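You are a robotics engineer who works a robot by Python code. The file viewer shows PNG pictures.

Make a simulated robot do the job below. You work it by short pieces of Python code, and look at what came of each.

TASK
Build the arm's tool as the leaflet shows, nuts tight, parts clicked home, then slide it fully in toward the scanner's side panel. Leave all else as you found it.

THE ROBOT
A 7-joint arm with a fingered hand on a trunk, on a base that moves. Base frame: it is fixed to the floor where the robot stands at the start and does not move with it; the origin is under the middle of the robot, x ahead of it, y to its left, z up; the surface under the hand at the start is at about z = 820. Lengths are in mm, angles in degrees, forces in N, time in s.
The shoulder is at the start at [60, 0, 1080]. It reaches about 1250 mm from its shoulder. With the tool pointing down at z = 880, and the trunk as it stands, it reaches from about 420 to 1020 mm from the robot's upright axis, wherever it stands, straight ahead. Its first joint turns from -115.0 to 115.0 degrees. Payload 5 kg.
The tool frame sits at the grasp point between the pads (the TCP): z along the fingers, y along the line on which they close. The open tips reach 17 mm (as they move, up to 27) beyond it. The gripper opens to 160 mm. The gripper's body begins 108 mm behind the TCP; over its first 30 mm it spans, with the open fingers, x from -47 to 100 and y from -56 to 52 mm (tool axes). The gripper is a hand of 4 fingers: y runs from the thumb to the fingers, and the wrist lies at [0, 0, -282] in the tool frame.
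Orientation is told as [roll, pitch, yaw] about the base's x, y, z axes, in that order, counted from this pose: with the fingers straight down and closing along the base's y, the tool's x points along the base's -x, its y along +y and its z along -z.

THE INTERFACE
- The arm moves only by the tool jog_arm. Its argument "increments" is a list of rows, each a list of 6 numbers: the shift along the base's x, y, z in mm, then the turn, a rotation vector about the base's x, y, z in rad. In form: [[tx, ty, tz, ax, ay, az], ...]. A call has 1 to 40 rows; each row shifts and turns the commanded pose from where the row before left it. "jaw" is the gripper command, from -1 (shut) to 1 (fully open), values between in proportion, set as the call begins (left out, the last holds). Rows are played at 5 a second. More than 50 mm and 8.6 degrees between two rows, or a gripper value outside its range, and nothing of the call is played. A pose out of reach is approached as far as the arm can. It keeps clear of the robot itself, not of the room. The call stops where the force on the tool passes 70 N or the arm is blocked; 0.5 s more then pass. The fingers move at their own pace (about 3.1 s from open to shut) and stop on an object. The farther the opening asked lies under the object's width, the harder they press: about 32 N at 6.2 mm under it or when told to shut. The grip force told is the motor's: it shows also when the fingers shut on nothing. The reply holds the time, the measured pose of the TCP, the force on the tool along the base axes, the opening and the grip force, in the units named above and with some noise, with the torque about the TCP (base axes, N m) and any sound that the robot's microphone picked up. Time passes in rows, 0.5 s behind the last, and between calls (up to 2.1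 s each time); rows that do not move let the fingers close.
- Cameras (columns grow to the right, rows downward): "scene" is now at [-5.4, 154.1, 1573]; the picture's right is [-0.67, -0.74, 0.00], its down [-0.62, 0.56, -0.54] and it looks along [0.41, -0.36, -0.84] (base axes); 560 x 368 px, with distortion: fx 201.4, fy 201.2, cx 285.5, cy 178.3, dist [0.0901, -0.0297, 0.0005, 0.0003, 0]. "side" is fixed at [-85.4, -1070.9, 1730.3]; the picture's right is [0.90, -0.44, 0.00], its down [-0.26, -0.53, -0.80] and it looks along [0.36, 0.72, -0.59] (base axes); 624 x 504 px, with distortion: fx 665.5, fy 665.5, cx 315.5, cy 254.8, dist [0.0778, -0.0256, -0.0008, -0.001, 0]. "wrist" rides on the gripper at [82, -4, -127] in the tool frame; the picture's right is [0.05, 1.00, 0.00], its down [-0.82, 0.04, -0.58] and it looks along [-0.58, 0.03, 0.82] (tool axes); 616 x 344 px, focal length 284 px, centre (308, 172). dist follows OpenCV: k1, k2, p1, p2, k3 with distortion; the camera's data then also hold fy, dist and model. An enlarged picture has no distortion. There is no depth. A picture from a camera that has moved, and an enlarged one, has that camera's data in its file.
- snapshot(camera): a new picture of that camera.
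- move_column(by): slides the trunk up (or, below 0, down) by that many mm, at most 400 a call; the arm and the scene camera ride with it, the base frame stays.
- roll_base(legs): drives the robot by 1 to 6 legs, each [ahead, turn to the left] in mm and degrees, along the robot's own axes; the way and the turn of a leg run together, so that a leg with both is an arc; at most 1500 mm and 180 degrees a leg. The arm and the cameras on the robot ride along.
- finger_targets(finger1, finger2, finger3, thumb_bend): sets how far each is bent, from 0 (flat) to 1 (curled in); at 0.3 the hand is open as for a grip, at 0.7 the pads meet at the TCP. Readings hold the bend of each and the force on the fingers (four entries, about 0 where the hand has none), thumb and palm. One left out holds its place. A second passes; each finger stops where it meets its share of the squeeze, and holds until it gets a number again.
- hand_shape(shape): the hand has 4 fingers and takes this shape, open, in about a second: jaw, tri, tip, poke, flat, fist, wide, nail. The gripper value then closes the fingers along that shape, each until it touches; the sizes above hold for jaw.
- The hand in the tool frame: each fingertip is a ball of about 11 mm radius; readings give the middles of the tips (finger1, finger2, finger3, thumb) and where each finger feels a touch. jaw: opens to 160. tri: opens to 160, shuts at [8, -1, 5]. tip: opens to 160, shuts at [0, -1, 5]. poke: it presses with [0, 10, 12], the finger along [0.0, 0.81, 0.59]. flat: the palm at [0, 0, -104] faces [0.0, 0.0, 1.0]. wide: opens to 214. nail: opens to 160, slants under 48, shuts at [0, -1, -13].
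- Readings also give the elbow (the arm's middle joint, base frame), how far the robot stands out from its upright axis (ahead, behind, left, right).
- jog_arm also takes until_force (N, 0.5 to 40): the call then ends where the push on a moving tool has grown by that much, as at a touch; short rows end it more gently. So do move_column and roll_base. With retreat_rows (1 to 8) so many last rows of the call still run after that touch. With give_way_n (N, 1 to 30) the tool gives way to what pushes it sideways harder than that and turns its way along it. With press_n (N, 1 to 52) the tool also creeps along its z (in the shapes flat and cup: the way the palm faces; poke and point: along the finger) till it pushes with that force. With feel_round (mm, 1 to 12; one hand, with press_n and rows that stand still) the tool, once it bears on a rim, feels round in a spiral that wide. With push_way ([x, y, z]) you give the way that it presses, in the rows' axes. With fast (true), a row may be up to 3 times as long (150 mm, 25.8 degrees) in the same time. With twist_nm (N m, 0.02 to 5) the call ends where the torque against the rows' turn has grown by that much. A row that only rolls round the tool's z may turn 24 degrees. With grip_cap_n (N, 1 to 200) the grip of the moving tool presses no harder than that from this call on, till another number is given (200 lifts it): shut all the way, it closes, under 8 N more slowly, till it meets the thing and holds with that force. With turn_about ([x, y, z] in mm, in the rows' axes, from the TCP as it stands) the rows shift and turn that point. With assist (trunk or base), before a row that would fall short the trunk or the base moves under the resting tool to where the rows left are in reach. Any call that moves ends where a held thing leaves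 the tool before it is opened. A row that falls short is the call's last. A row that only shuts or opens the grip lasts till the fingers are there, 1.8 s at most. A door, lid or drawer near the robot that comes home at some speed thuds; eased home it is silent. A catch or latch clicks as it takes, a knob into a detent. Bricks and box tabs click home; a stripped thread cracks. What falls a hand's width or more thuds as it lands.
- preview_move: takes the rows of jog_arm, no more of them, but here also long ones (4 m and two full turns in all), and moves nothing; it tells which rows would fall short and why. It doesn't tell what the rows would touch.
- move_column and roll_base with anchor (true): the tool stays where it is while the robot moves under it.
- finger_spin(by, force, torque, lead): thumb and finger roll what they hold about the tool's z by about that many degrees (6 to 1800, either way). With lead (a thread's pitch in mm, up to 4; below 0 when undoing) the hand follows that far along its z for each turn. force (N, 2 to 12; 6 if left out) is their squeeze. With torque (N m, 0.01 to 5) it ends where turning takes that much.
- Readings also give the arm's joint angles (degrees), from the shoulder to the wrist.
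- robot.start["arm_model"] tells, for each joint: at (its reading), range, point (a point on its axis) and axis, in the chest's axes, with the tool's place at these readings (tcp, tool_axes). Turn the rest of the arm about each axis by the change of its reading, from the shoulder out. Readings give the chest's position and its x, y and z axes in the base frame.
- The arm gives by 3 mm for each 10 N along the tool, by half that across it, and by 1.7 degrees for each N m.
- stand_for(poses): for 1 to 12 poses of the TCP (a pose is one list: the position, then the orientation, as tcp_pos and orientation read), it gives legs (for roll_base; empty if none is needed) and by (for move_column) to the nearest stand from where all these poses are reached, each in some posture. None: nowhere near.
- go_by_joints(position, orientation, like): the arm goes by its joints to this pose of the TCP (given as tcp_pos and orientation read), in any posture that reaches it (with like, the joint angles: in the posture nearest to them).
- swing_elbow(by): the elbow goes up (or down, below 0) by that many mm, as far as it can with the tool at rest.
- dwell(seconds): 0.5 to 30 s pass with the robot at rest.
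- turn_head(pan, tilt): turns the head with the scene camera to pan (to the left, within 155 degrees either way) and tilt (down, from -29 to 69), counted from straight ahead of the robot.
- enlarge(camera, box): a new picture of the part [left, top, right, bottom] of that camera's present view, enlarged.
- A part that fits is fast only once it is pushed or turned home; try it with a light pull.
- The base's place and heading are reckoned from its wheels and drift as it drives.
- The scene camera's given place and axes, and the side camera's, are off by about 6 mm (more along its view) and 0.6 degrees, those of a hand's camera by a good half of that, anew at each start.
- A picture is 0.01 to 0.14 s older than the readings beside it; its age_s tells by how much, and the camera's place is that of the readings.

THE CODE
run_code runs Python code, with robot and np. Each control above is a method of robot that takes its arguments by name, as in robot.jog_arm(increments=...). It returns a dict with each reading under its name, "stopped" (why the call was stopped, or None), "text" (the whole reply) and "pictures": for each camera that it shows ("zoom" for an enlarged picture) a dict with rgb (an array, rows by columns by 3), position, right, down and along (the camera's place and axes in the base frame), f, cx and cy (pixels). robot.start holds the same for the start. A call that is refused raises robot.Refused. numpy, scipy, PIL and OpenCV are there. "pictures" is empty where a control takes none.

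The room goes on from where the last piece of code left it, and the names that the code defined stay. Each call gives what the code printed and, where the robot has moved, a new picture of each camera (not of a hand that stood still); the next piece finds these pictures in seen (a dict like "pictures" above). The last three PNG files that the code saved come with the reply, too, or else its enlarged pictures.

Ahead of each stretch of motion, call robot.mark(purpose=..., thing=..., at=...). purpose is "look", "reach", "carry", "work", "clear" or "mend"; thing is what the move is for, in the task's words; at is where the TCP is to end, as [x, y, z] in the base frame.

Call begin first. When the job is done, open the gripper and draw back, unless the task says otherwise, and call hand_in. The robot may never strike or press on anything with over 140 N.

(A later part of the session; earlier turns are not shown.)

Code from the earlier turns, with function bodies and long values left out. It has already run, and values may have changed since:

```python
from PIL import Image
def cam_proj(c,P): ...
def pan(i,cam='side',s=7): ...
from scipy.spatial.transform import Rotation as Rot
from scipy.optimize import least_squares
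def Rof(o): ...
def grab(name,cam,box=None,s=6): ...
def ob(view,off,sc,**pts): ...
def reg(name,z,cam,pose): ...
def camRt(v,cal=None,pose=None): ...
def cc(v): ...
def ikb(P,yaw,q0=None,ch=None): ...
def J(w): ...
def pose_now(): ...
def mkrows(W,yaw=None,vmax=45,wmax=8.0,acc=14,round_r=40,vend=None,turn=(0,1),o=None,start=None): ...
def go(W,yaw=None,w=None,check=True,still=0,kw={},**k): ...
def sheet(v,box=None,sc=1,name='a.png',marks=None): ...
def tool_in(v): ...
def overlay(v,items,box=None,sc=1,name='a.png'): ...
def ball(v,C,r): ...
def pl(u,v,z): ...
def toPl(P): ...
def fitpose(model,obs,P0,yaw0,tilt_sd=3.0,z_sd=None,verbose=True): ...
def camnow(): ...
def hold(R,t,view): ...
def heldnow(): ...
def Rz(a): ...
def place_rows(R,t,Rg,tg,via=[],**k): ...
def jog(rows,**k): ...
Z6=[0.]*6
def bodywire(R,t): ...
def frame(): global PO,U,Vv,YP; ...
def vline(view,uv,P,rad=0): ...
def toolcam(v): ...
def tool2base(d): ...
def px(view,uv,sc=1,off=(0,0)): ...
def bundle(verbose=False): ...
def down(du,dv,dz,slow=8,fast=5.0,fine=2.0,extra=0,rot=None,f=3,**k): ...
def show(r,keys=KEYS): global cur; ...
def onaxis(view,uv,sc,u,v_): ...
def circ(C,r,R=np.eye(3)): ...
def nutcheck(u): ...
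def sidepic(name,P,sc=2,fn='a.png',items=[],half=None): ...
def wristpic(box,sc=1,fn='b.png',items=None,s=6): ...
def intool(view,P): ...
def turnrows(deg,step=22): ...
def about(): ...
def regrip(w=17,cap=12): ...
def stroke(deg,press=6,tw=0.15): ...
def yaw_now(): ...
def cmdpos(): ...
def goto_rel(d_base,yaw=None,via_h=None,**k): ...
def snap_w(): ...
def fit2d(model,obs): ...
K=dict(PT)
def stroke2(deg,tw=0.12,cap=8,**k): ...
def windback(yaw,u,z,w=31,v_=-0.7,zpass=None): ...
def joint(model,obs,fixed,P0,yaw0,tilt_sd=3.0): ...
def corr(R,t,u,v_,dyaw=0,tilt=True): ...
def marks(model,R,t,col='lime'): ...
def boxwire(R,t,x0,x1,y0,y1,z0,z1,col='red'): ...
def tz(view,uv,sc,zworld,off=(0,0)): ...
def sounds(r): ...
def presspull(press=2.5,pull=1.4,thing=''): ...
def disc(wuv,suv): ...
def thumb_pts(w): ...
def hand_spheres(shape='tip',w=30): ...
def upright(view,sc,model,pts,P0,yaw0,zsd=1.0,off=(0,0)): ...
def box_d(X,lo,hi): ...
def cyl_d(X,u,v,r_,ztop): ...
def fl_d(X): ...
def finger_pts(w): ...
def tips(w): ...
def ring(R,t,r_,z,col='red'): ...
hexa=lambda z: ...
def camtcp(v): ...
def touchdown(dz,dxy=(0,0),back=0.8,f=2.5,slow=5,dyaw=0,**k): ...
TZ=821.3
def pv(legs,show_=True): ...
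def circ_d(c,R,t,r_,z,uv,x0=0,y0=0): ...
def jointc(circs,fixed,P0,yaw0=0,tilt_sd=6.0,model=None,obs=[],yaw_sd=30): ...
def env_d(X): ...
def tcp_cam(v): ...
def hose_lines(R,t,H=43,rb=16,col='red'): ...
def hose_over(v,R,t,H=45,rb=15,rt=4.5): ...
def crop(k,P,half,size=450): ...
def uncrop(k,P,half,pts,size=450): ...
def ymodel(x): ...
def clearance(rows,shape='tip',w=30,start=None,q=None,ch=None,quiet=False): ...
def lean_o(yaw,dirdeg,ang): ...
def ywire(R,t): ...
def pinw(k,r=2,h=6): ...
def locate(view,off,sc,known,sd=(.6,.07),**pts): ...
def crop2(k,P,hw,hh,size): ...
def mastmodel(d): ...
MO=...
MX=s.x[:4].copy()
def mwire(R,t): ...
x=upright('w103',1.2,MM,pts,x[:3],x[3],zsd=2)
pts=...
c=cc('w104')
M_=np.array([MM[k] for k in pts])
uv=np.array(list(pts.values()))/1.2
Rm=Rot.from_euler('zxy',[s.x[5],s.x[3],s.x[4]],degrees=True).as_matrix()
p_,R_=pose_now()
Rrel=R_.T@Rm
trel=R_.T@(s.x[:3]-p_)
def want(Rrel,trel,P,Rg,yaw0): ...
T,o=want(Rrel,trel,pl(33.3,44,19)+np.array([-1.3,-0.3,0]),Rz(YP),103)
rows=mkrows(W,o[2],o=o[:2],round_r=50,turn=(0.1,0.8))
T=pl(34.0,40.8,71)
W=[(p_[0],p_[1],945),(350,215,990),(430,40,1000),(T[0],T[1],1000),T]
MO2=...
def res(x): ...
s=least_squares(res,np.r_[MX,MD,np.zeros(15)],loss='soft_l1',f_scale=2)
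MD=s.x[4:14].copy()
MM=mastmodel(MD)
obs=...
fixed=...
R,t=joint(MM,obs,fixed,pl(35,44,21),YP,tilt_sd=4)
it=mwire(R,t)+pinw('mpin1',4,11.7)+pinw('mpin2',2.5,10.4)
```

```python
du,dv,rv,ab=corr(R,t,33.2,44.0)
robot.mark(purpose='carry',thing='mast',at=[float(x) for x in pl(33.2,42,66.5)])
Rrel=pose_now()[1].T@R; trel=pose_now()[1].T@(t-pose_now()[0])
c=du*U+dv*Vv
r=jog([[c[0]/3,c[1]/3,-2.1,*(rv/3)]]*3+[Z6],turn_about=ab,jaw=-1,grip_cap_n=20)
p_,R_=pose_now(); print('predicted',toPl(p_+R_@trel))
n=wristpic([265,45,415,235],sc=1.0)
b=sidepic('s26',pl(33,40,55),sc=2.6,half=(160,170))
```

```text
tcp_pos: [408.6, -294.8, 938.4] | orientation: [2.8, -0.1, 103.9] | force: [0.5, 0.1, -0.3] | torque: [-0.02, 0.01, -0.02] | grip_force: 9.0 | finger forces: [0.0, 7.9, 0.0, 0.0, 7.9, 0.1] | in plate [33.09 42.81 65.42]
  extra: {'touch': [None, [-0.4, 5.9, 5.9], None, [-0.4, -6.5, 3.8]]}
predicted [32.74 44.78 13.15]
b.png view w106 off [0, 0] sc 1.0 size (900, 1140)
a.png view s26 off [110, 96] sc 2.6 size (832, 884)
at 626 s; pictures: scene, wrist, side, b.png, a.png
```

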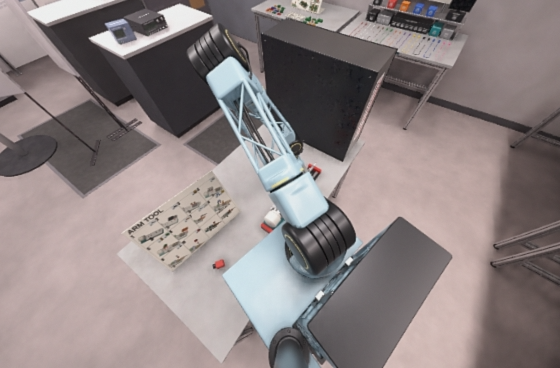

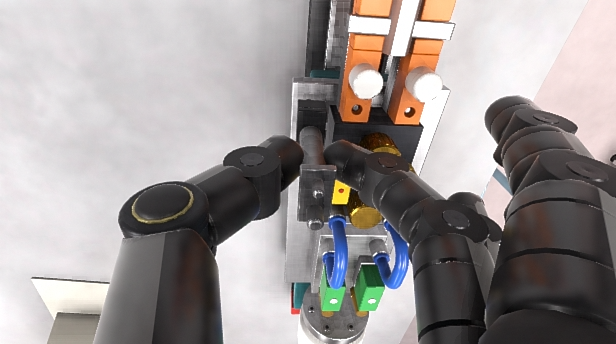

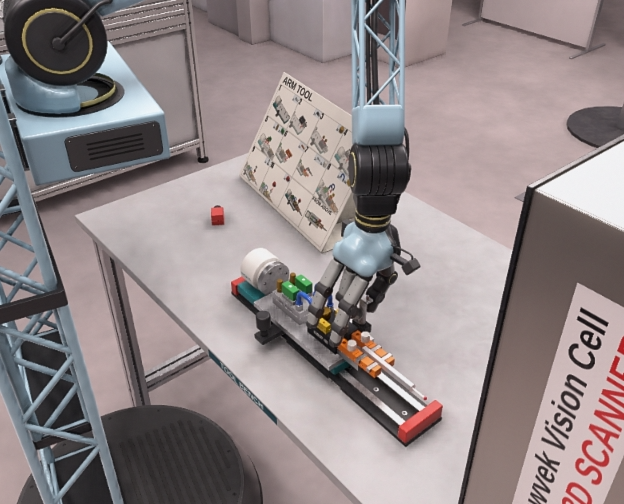

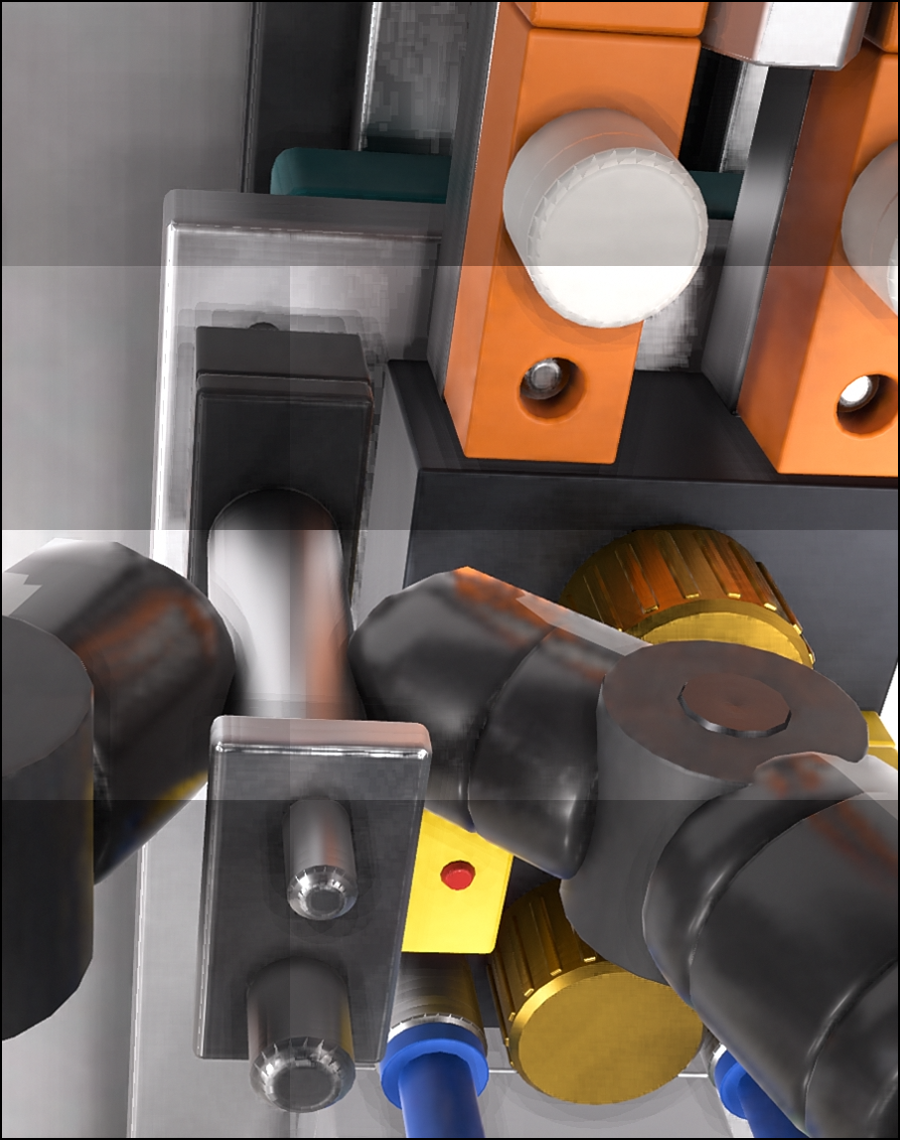

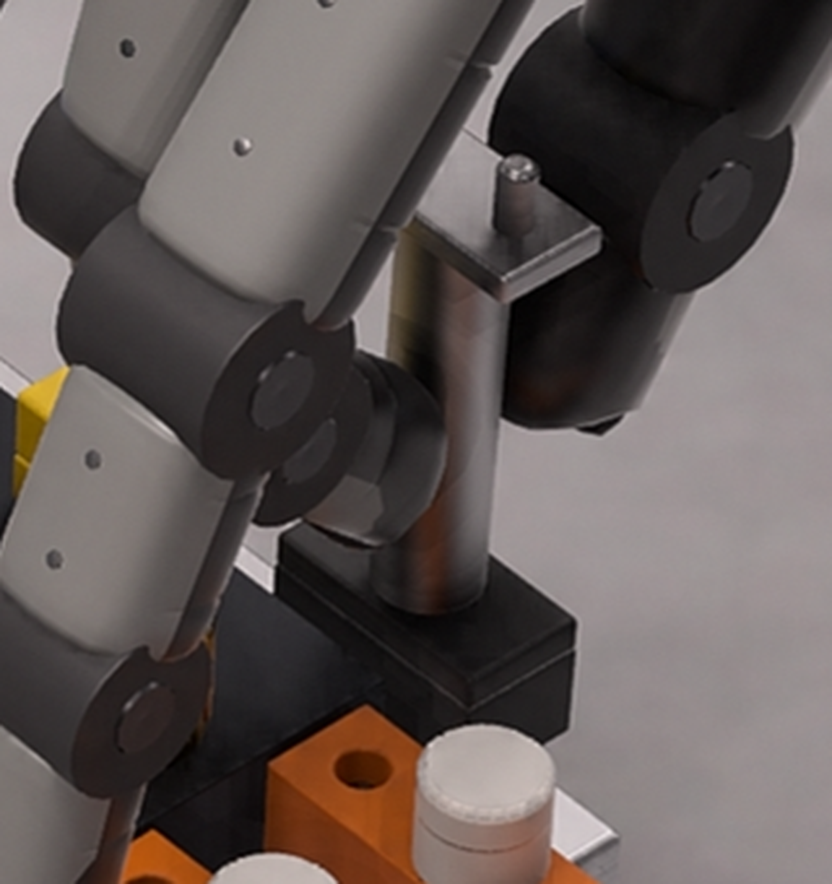

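```python
obs=[('w106',(0,0),1.0,{'bfF':(198,327),'bfN':(360,335),'tfF':(197,390),'tfN':(372,399),'pfF':(214,747),'pfN':(428,753),'prF':(198,1056),'prN':(379,1062),'small':(324,900),'big':(303,1081)}),
('s26',(110,96),2.6,{'tfF':(577,619),'tfN':(470,681),'trN':(280,535),'bfF':(571,729),'pfF':(601,227),'pfN':(503,280),'small':(517,165)})]
fixed=[('w106',(0,0),1.0,{'q_cFF':(418,469),'q_dF':(544,376),'q_dN':(857,391),'pcFF':(168,226),'ledF':(457,876)})]
R,t=joint(MM,obs,fixed,pl(33,44,14),YP,tilt_sd=4)
print(corr(R,t,33.2,44.0))
it=mwire(R,t)+pinw('mpin1',4,11.7)+pinw('mpin2',2.5,10.4)
overlay('w106',it,box=[100,150,520,620],sc=2,name='b.png')
```

```text
in plate [32.36 43.47 14.07] dyaw 0.08 tilt [-0.01  0.94] sd [0.13 0.15 0.17 0.12 0.11 0.22] cam [0.81 1.28 0.36]
 res {'w106:big': [0.7, 4.0]}
(np.float64(0.8384110371272087), np.float64(0.5346578170506078), array([ 0.  , -0.02, -0.  ]), [0.47323578092209573, 0.8570172125475892, -51.345559399764056])
b.png view w106 off [100, 150] sc 2 size (840, 940)
at 626 s; pictures: b.png
```

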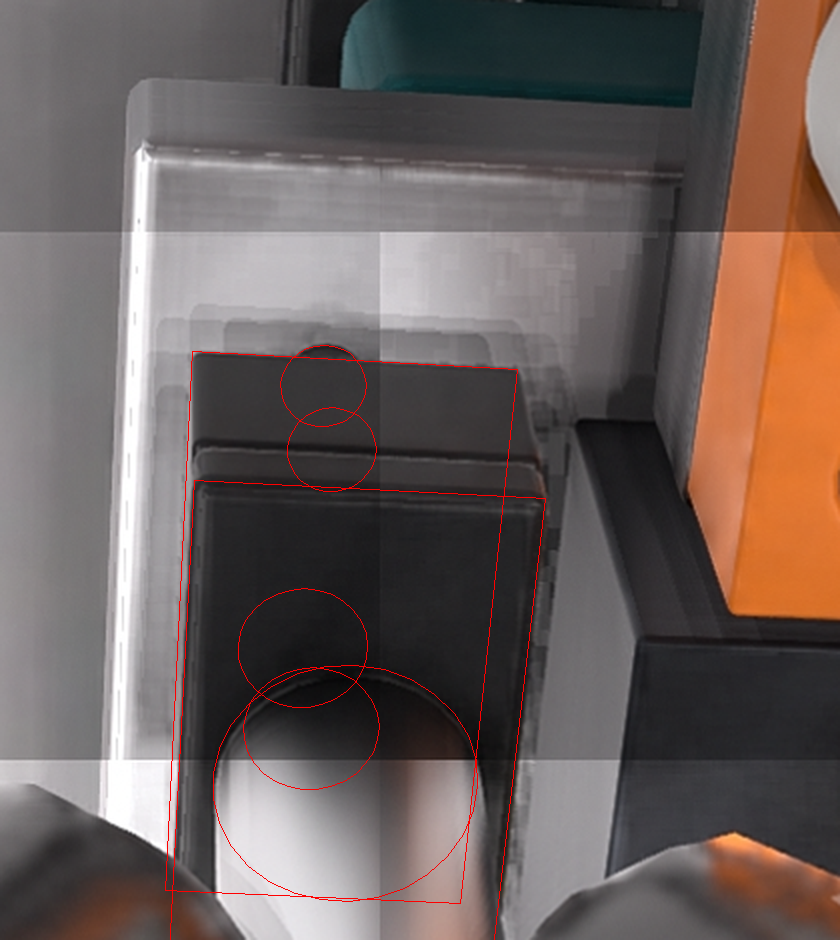

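```python
robot.mark(purpose='work',thing='mast',at=[float(x) for x in pl(33.8,43.2,51)])
c=0.7*U+0.4*Vv
rows=[[c[0],c[1],-0.8,0,0,0]]+[[0,0,-1.2,0,0,0]]*16
r=jog(rows,until_force=11); print(sounds(r),r['fingertips'],r['gripper_width'])
n=wristpic([265,45,415,235],sc=1.0)
b=sidepic('s27',pl(33,40,55),sc=2.6,half=(160,170),items=mwire(Rz(YP),pl(33.2,44,0)))
```

```text
tcp_pos: [409.6, -296.1, 923.8] | orientation: [2.8, -0.1, 103.9] | force: [-0.5, 0.4, 3.5] | torque: [-0.02, 0.03, -0.04] | grip_force: 19.6 | finger forces: [0.0, 17.7, 0.1, 0.0, 17.4, 0.0] | in plate [34.58 43.49 50.82]
STOPPED: stopped in row 17: the force on the tool changed by as much as was asked; the commanded po
  extra: {'touch': [None, [-1.7, 7.0, 5.1], None, [-0.9, -6.8, 3.4]], 'heard': 'snap'}
['heard: snap'] [[30.0, 94.3, 4.7], [0.0, 13.6, 6.0], [-30.7, 95.0, 4.3], [-0.5, -16.0, 2.8]] 11.3
b.png view w107 off [0, 0] sc 1.0 size (900, 1140)
a.png view s27 off [110, 96] sc 2.6 size (832, 884)
at 630 s; pictures: scene, wrist, side, b.png, a.png
```

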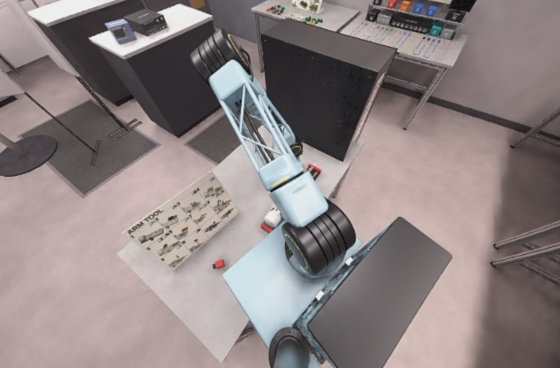

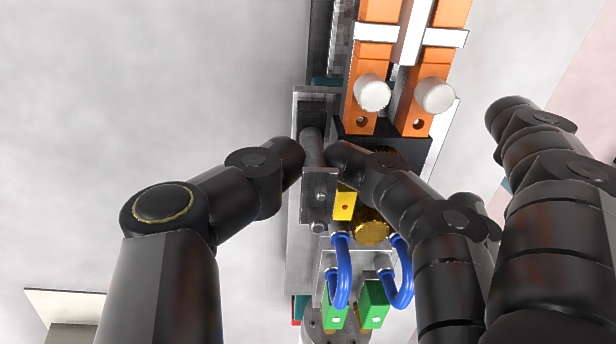

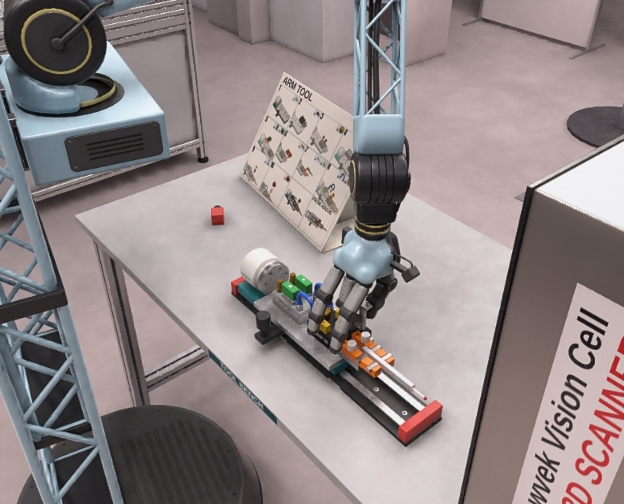

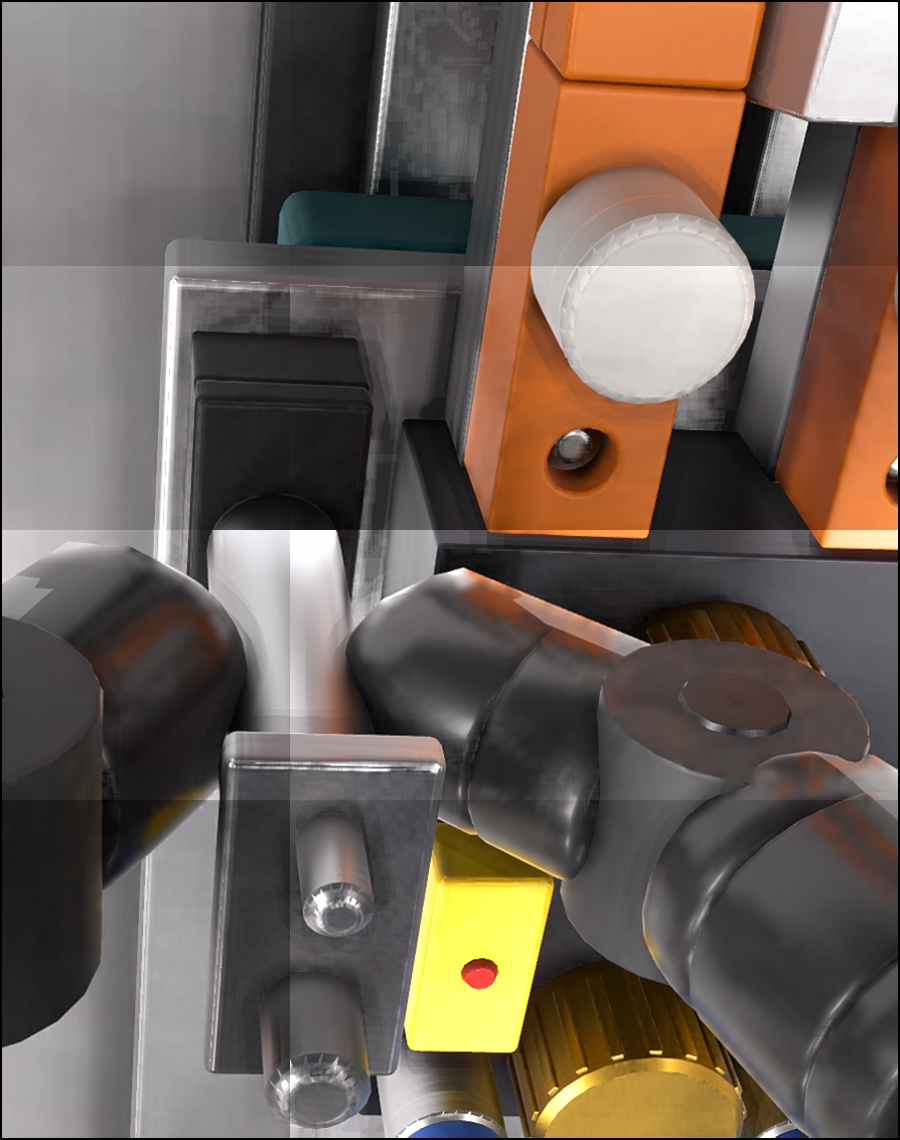

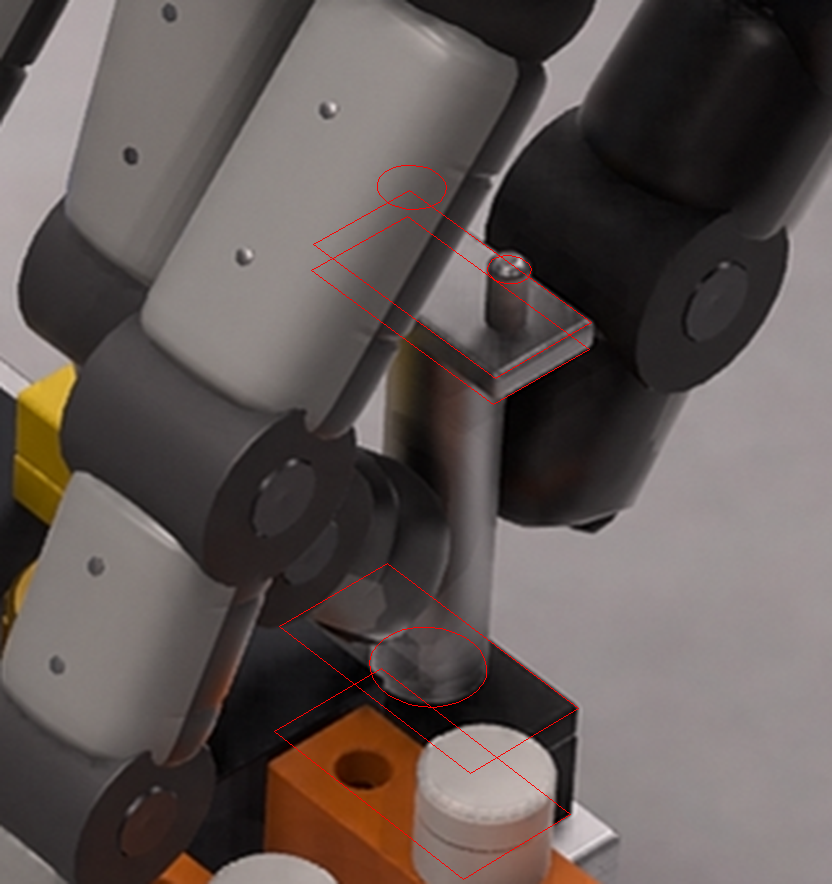

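```python
robot.mark(purpose='work',thing='mast (light pull)',at=[float(x) for x in pl(34.5,43.5,53)])
r=jog([[0,0,1.6,0,0,0]]*2+[Z6]*2); print(sounds(r))
def cammodel(d):
    L,W,H,Lt,Wt=d; M={}
    for sx,a in ((-1,'r'),(1,'f')):
        for sy,b in ((-1,'N'),(1,'F')):
            M['b'+a+b]=(sx*L/2,sy*W/2,0.3); M['t'+a+b]=(sx*Lt/2,sy*Wt/2,H)
    return M
# x toward the lens; F is the left side (toward the robot while on the table)
CO=[('s23',(78,107),2.6,{'brF':(646,662),'brN':(835,652),'trF':(634,508),'trN':(819,499),'tfF':(636,389),'tfN':(819,379)}),
('w102',(0,0),1.6,{'brN':(203,147),'brF':(535,206),'trN':(120,272),'trF':(479,331),'tfN':(118,646),'tfF':(452,696)}),
('w5',(0,0),0.6,{'brF':(517,229),'brN':(416,331),'trF':(567,271),'trN':(459,380),'tfF':(667,369),'tfN':(558,464)})]
def res(x):
    M=cammodel(x[4:9]); E=[]
    for i,(k,off,sc,d) in enumerate(CO):
        c=dict(cc(k)); o=x[9+3*i:12+3*i]; c['position']=c['position']+o
        P=np.array([M[a] for a in d])@Rz(x[3]).T+x[:3]; uv=np.array(list(d.values()))/sc+off
        E+=list(((cam_proj(c,P)-uv)/(1.8 if k[0]=='w' else 0.7)).ravel())+list(o/1.0)
    return np.r_[E,(x[2]-TZ)/0.7]
s=least_squares(res,np.r_[327,266,TZ,70,35,30,29,34,29,np.zeros(9)],loss='soft_l1',f_scale=2); print(s.x.round(2),s.cost)
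CX=s.x[:4].copy(); CD=s.x[4:9].copy(); CM=cammodel(CD)
b=sidepic('s28',pl(33,40,55),sc=2.6,half=(160,170),items=mwire(Rz(YP),pl(33.2,44,0)))
Image.fromarray(np.hstack([pan(11)[0],pan(12)[0]])).save('b.png')
```

```text
tcp_pos: [408.0, -295.4, 924.4] | orientation: [2.8, -0.2, 103.7] | force: [-1.5, -1.5, -5.6] | torque: [-0.05, 0.07, -0.02] | grip_force: 20.5 | finger forces: [0.0, 16.2, 0.1, 0.0, 14.0, 0.0] | in plate [33.54 42.09 51.42]
  extra: {'mean force': [-1.39, -1.66, -5.6], 'touch': [None, [-1.0, 6.8, 5.9], None, [-1.5, -6.9, 4.7]]}
[]
[326.81 265.28 820.98  69.4   35.45  29.47  28.93  34.24  28.58   0.09
   0.15   0.06  -0.02   0.54   0.21  -0.07  -0.71   0.37] 6.520455895669911
a.png view s28 off [110, 96] sc 2.6 size (832, 884)
at 632 s; pictures: scene, wrist, side, a.png, b.png
```

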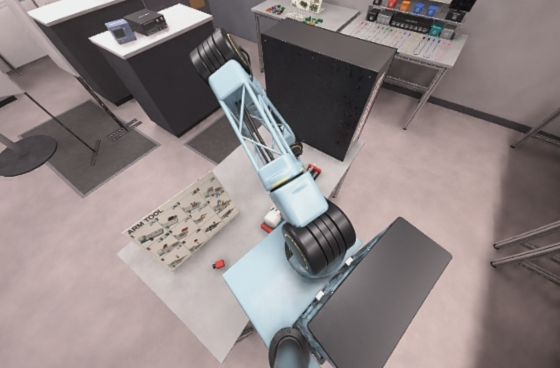

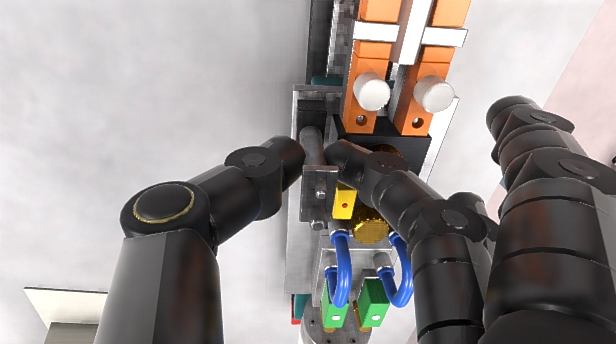

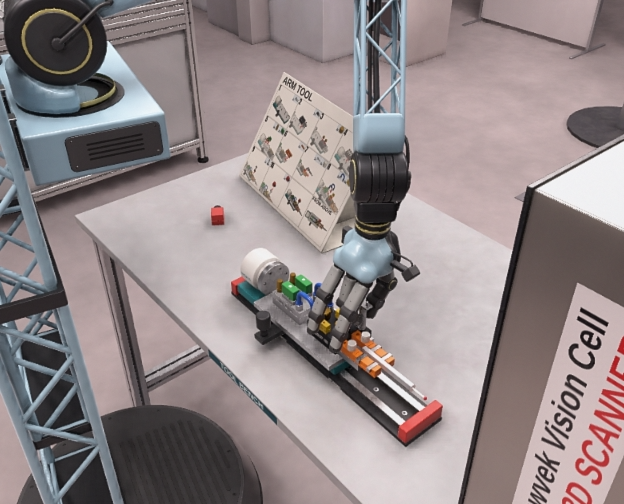

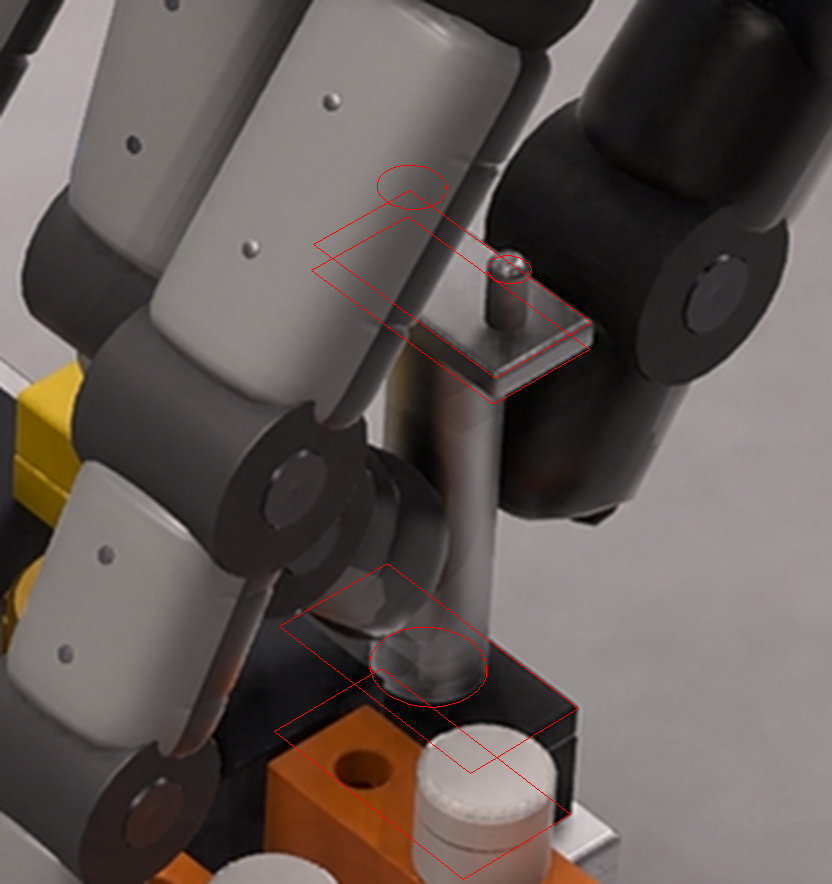

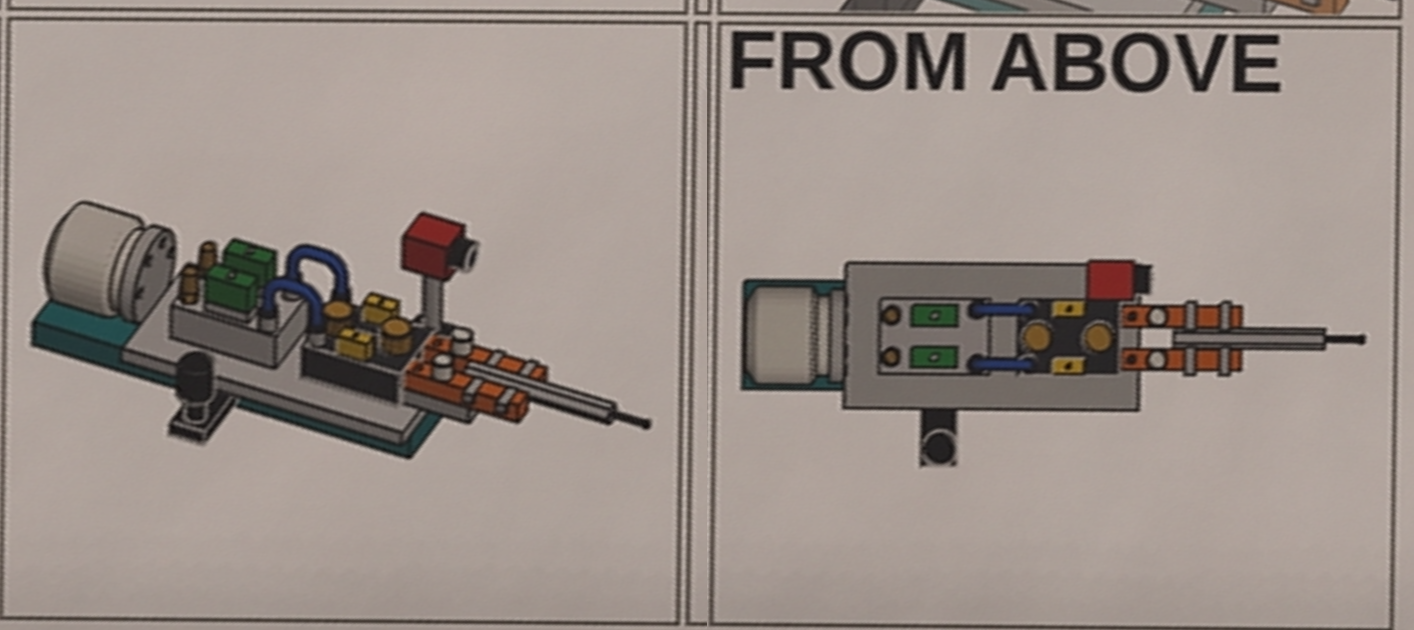

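```python
Pc=np.array([CX[0],CX[1],893.])+Rz(CX[3])@[0,1,0]+[0.2,-0.6,0]
p=np.array(cur['tcp_pos'])
W=[p+[0,0,85],pl(-10,70,140),(420,70,995),(Pc[0]+5,Pc[1]-5,950),Pc]
rows=mkrows(W,CX[3],round_r=35,turn=(0.14,0.85)); print(len(rows))
if clearance(rows,'tip',24)>35:
    robot.mark(purpose='clear',thing='mast',at=[float(x) for x in p])
    r=jog([Z6]*2,jaw=J(23))
    robot.mark(purpose='reach',thing='red camera',at=[float(a) for a in Pc])
    go(W,CX[3],round_r=35,turn=(0.14,0.85)); print(cur['joint angles'])
    def cwire(R,t): return boxwire(R,t,-CD[0]/2,CD[0]/2,-CD[1]/2,CD[1]/2,0,CD[2])
    n=wristpic([265,70,365,180],sc=1.5)
```

```text
19
clear {('hand', 'leaflet'): (108, 10), ('hand', 'flange'): (48, 9)} q end [-56.  60. -14. 133. -46. -17. -65.] wrist dist 415..528 q7 -124..-65
tcp_pos: [408.1, -295.6, 923.9] | orientation: [2.8, 0.0, 103.8] | force: [0.5, -0.6, -0.2] | torque: [0.0, 0.02, 0.0] | grip_force: 0.0 | finger forces: [0.1, 0.0, 0.0, 0.1, 0.0, 0.0] | in plate [33.76 42.14 50.92]
  extra: {'mean force': [-0.55, -0.19, 0.02]}
tcp_pos: [327.6, 266.2, 896.2] | orientation: [-0.1, 0.0, 69.5] | force: [-0.2, 0.0, -0.1] | torque: [-0.01, 0.01, 0.03] | grip_force: 0.1 | finger forces: [0.1, 0.0, 0.0, 0.0, 0.1, 0.0] | in plate [-531.73   90.41   23.22]
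[-56.7, 59.3, -14.6, 133.2, -47.3, -17.0, -64.3]
b.png view w108 off [0, 0] sc 1.5 size (900, 990)
at 638 s; pictures: scene, wrist, side, b.png
```

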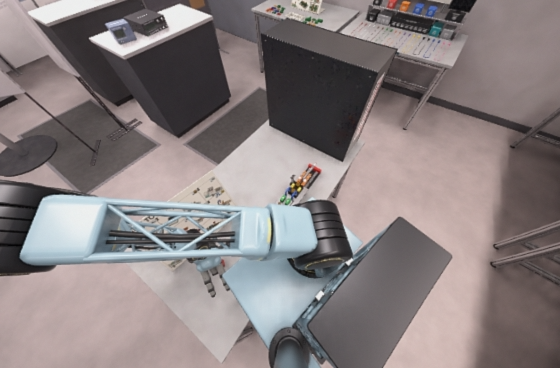

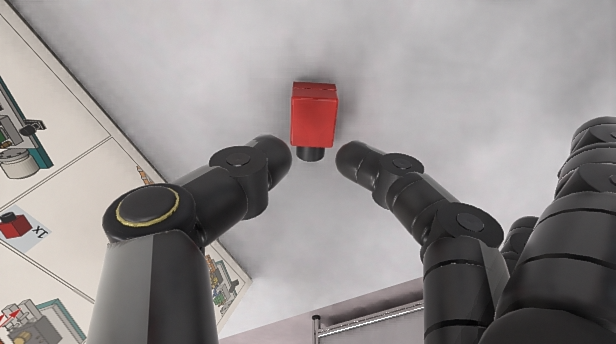

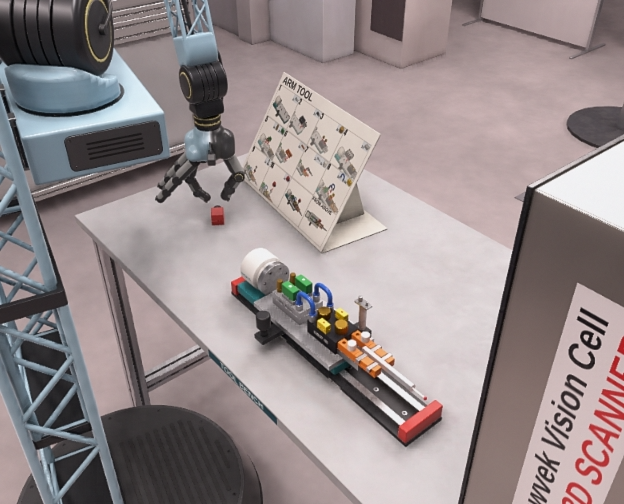

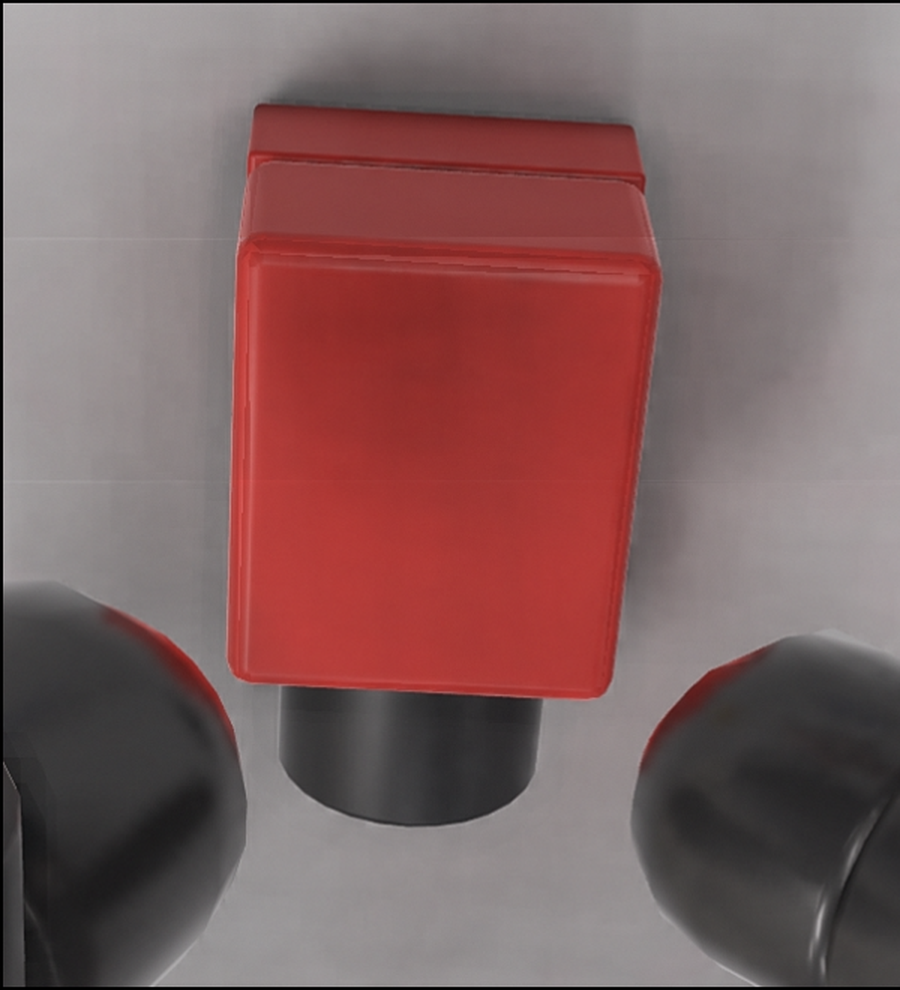

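```python
x=upright('w108',1.5,CM,{'brN':(256,105),'brF':(634,126),'trN':(243,245),'trF':(655,265),'tfN':(233,678),'tfF':(605,695)},CX[:3],CX[3])
b=sidepic('s29',pl(33,40,55),sc=2.6,half=(160,170),items=[])
v=grab('s30','side',[222,238,452,452],s=5); v['pose']=None; overlay('s30',[],sc=1.05,name='b.png')
```

```text
pose [326.87 265.2  821.53  69.59] res [-0.0, -1.0, -1.0, -1.0, 0.0, 1.0, 1.0, 2.0, 1.0, -1.0, 0.0, -0.0]
a.png view s29 off [110, 96] sc 2.6 size (832, 884)
b.png view s30 off [0, 0] sc 1.05 size (1204, 1115)
at 638 s; pictures: a.png, b.png
```

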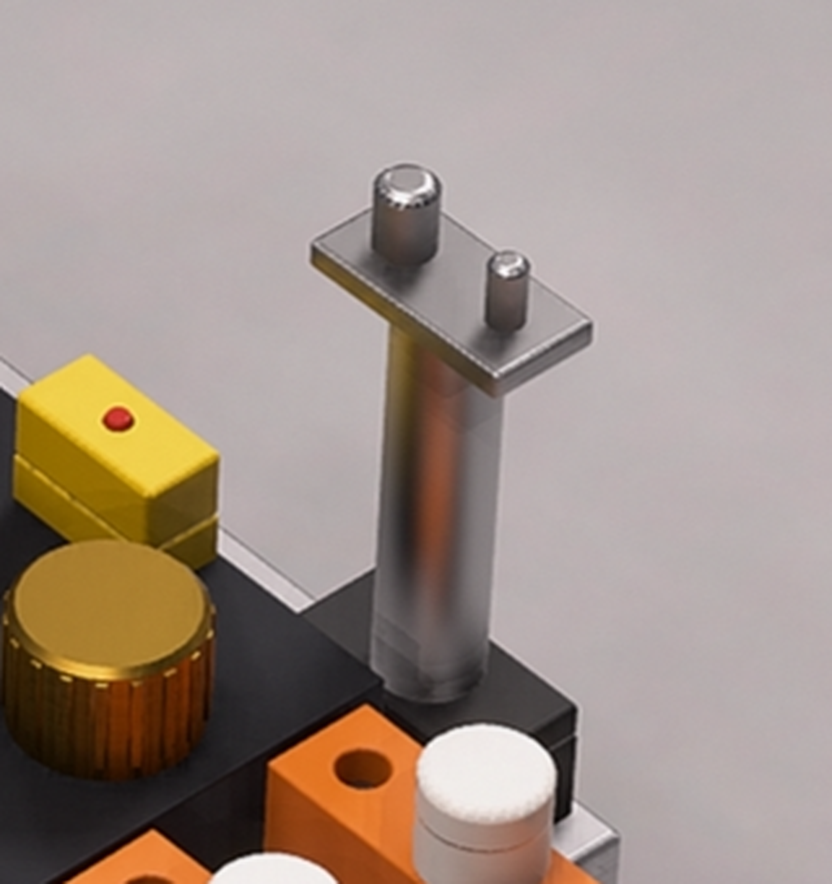

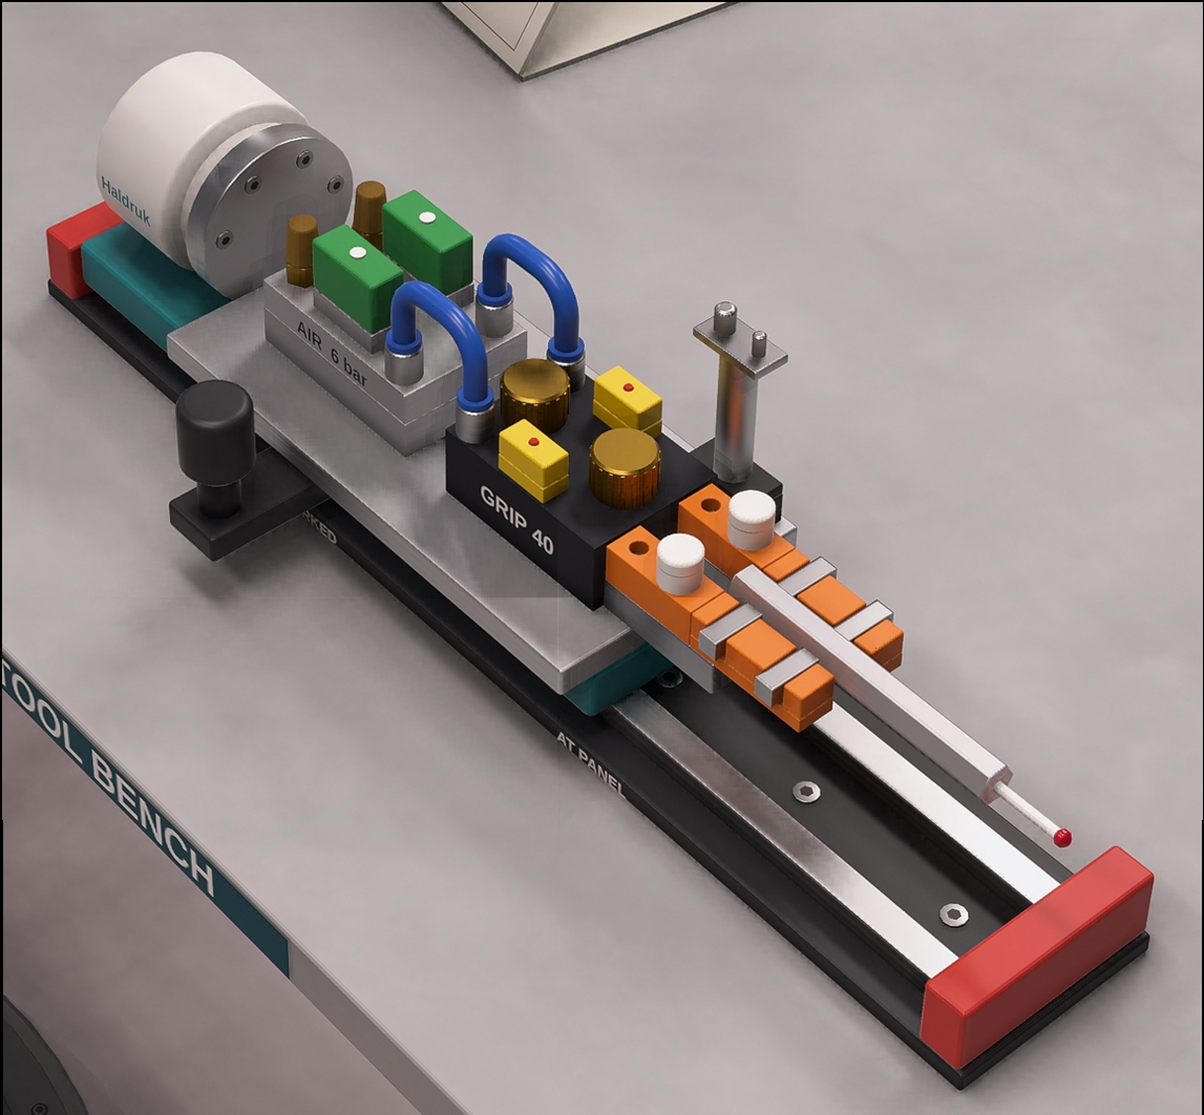

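```python
G=np.array([x[0],x[1],x[2]+23])+Rz(x[3])@[0.5,1.0,0]
robot.mark(purpose='reach',thing='red camera',at=[float(a) for a in G])
go([G],w=43,acc=5,vmax=14,still=1)
print(cur['fingertips'])
n=wristpic([265,100,365,210],sc=1.4)
```

```text
tcp_pos: [326.8, 266.1, 844.2] | orientation: [-0.1, -0.1, 69.5] | force: [-0.5, 0.8, 0.0] | torque: [-0.02, 0.0, -0.03] | grip_force: 0.1 | finger forces: [0.1, 0.1, 0.0, 0.0, 0.0, 0.1] | in plate [-531.81   89.61  -28.78]
[[30.0, 125.7, -15.0], [0.3, 31.7, 6.5], [-30.2, 124.8, -15.2], [0.4, -35.0, 4.4]]
b.png view w109 off [0, 0] sc 1.4 size (840, 923)
at 640 s; pictures: scene, wrist, side, b.png
```

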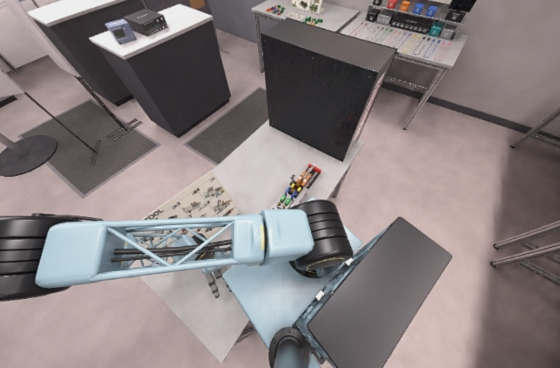

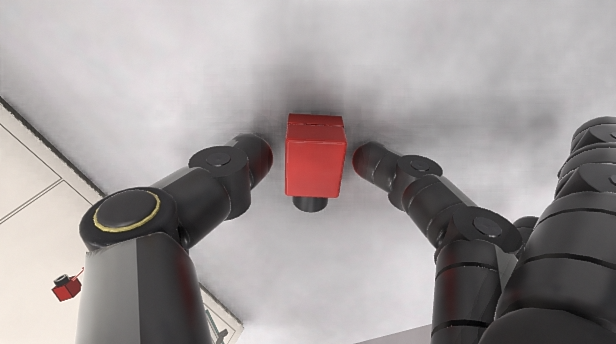

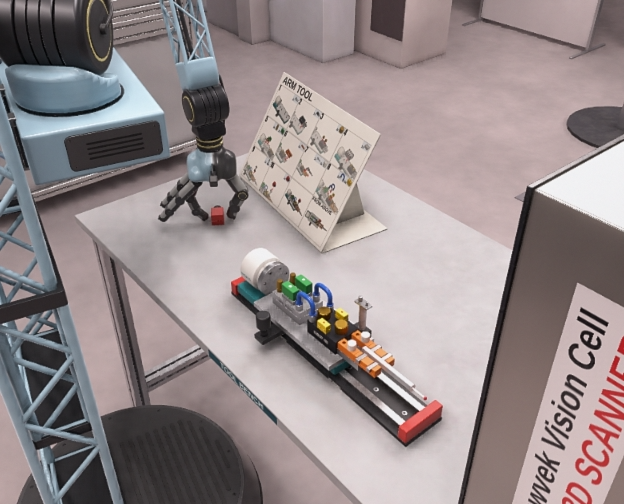

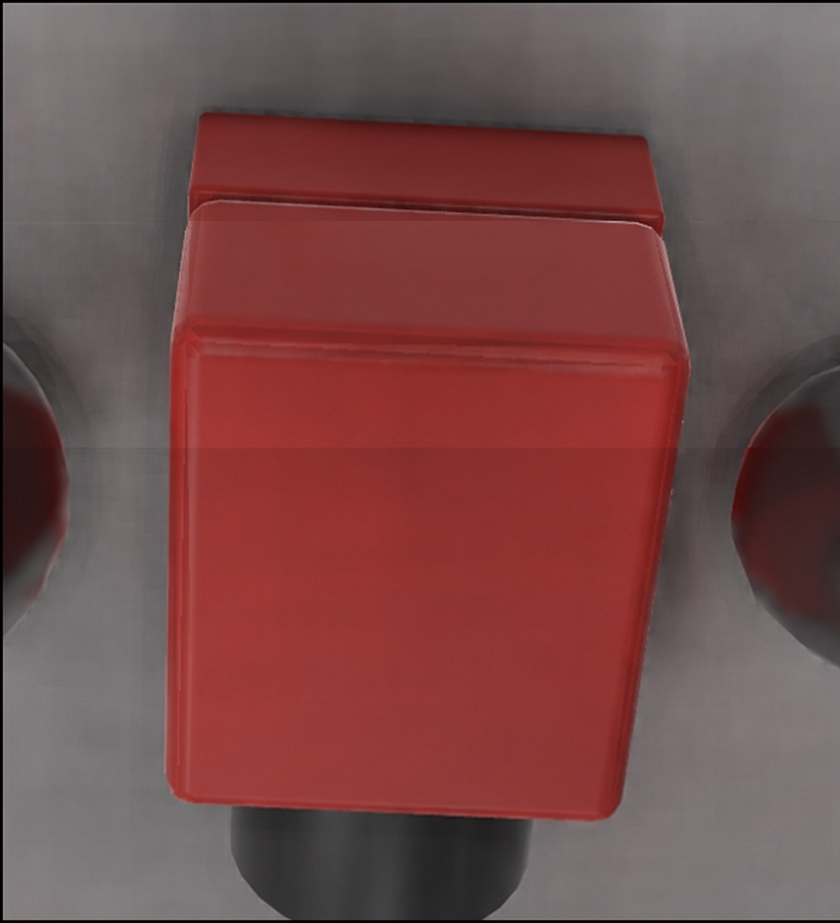

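```python
p=np.array(cur['tcp_pos'])
T=pl(33.6,44.2,119.5)+[-0.8,-0.3,0]
W=[(p[0]+3,p[1]-5,935),(420,60,1010),pl(30,46,148),T]
kw=dict(o=[2.2,0],round_r=45,turn=(0.06,0.85))
rows=mkrows(W,YP,**kw); print(len(rows))
if clearance(rows,'tip',28)>35 and 'every row' in robot.preview_move(increments=rows)['text'].split('\n')[0]:
    robot.mark(purpose='reach',thing='red camera',at=[float(a) for a in p])
    r=jog([Z6]*4,jaw=-1,grip_cap_n=20); print(r['gripper_width'],r['fingertips'])
    if 23<r['gripper_width']<32 and r['grip_force']>8:
        robot.mark(purpose='carry',thing='red camera',at=[float(a) for a in T])
        go(W,YP,**kw); print(cur['gripper_width'],cur['fingertips'],cur['joint angles'])
        n=wristpic([255,45,375,215],sc=1.1)
        b=sidepic('s31',pl(33,44,95),sc=3,half=(150,150))
```

```text
25
clear {('hand', 'leaflet'): (71, 15), ('hand', 'gusset'): (102, 13), ('hand', 'flange'): (84, 16)} q end [ 44.  46.   6. 129. -31.   5. -22.] wrist dist 404..494 q7 -65..-17
tcp_pos: [326.8, 266.2, 844.1] | orientation: [-0.2, -0.1, 69.5] | force: [-0.1, 0.5, 0.7] | torque: [-0.01, 0.04, -0.02] | grip_force: 19.9 | finger forces: [0.0, 18.2, 0.0, 0.1, 18.2, 0.1] | in plate [-531.91   89.63  -28.88]
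  extra: {'mean force': [0.08, -0.06, 0.29], 'touch': [None, [-0.2, 13.9, 6.4], None, [-0.1, -15.6, 2.6]]}
26.6 [[29.8, 105.2, -0.4], [0.0, 20.9, 6.0], [-30.0, 104.9, -0.7], [0.9, -26.1, 2.9]]
tcp_pos: [408.4, -297.6, 993.1] | orientation: [2.4, 0.0, -76.9] | force: [-0.7, -0.7, -0.8] | torque: [0.03, 0.02, -0.07] | grip_force: 19.6 | finger forces: [0.0, 17.4, 0.0, 0.1, 17.4, 0.0] | in plate [ 35.77  41.98 120.12]
  extra: {'touch': [None, [-0.3, 13.9, 5.7], None, [-0.1, -16.6, 2.9]]}
26.3 [[29.2, 94.9, 5.1], [0.0, 20.9, 6.0], [-29.5, 95.2, 5.3], [0.1, -25.9, 3.2]] [44.6, 45.6, 6.2, 128.7, -29.7, 5.0, -23.8]
b.png view w110 off [0, 0] sc 1.1 size (792, 1122)
a.png view s31 off [118, 117] sc 3 size (900, 900)
at 647 s; pictures: scene, wrist, side, b.png, a.png
```

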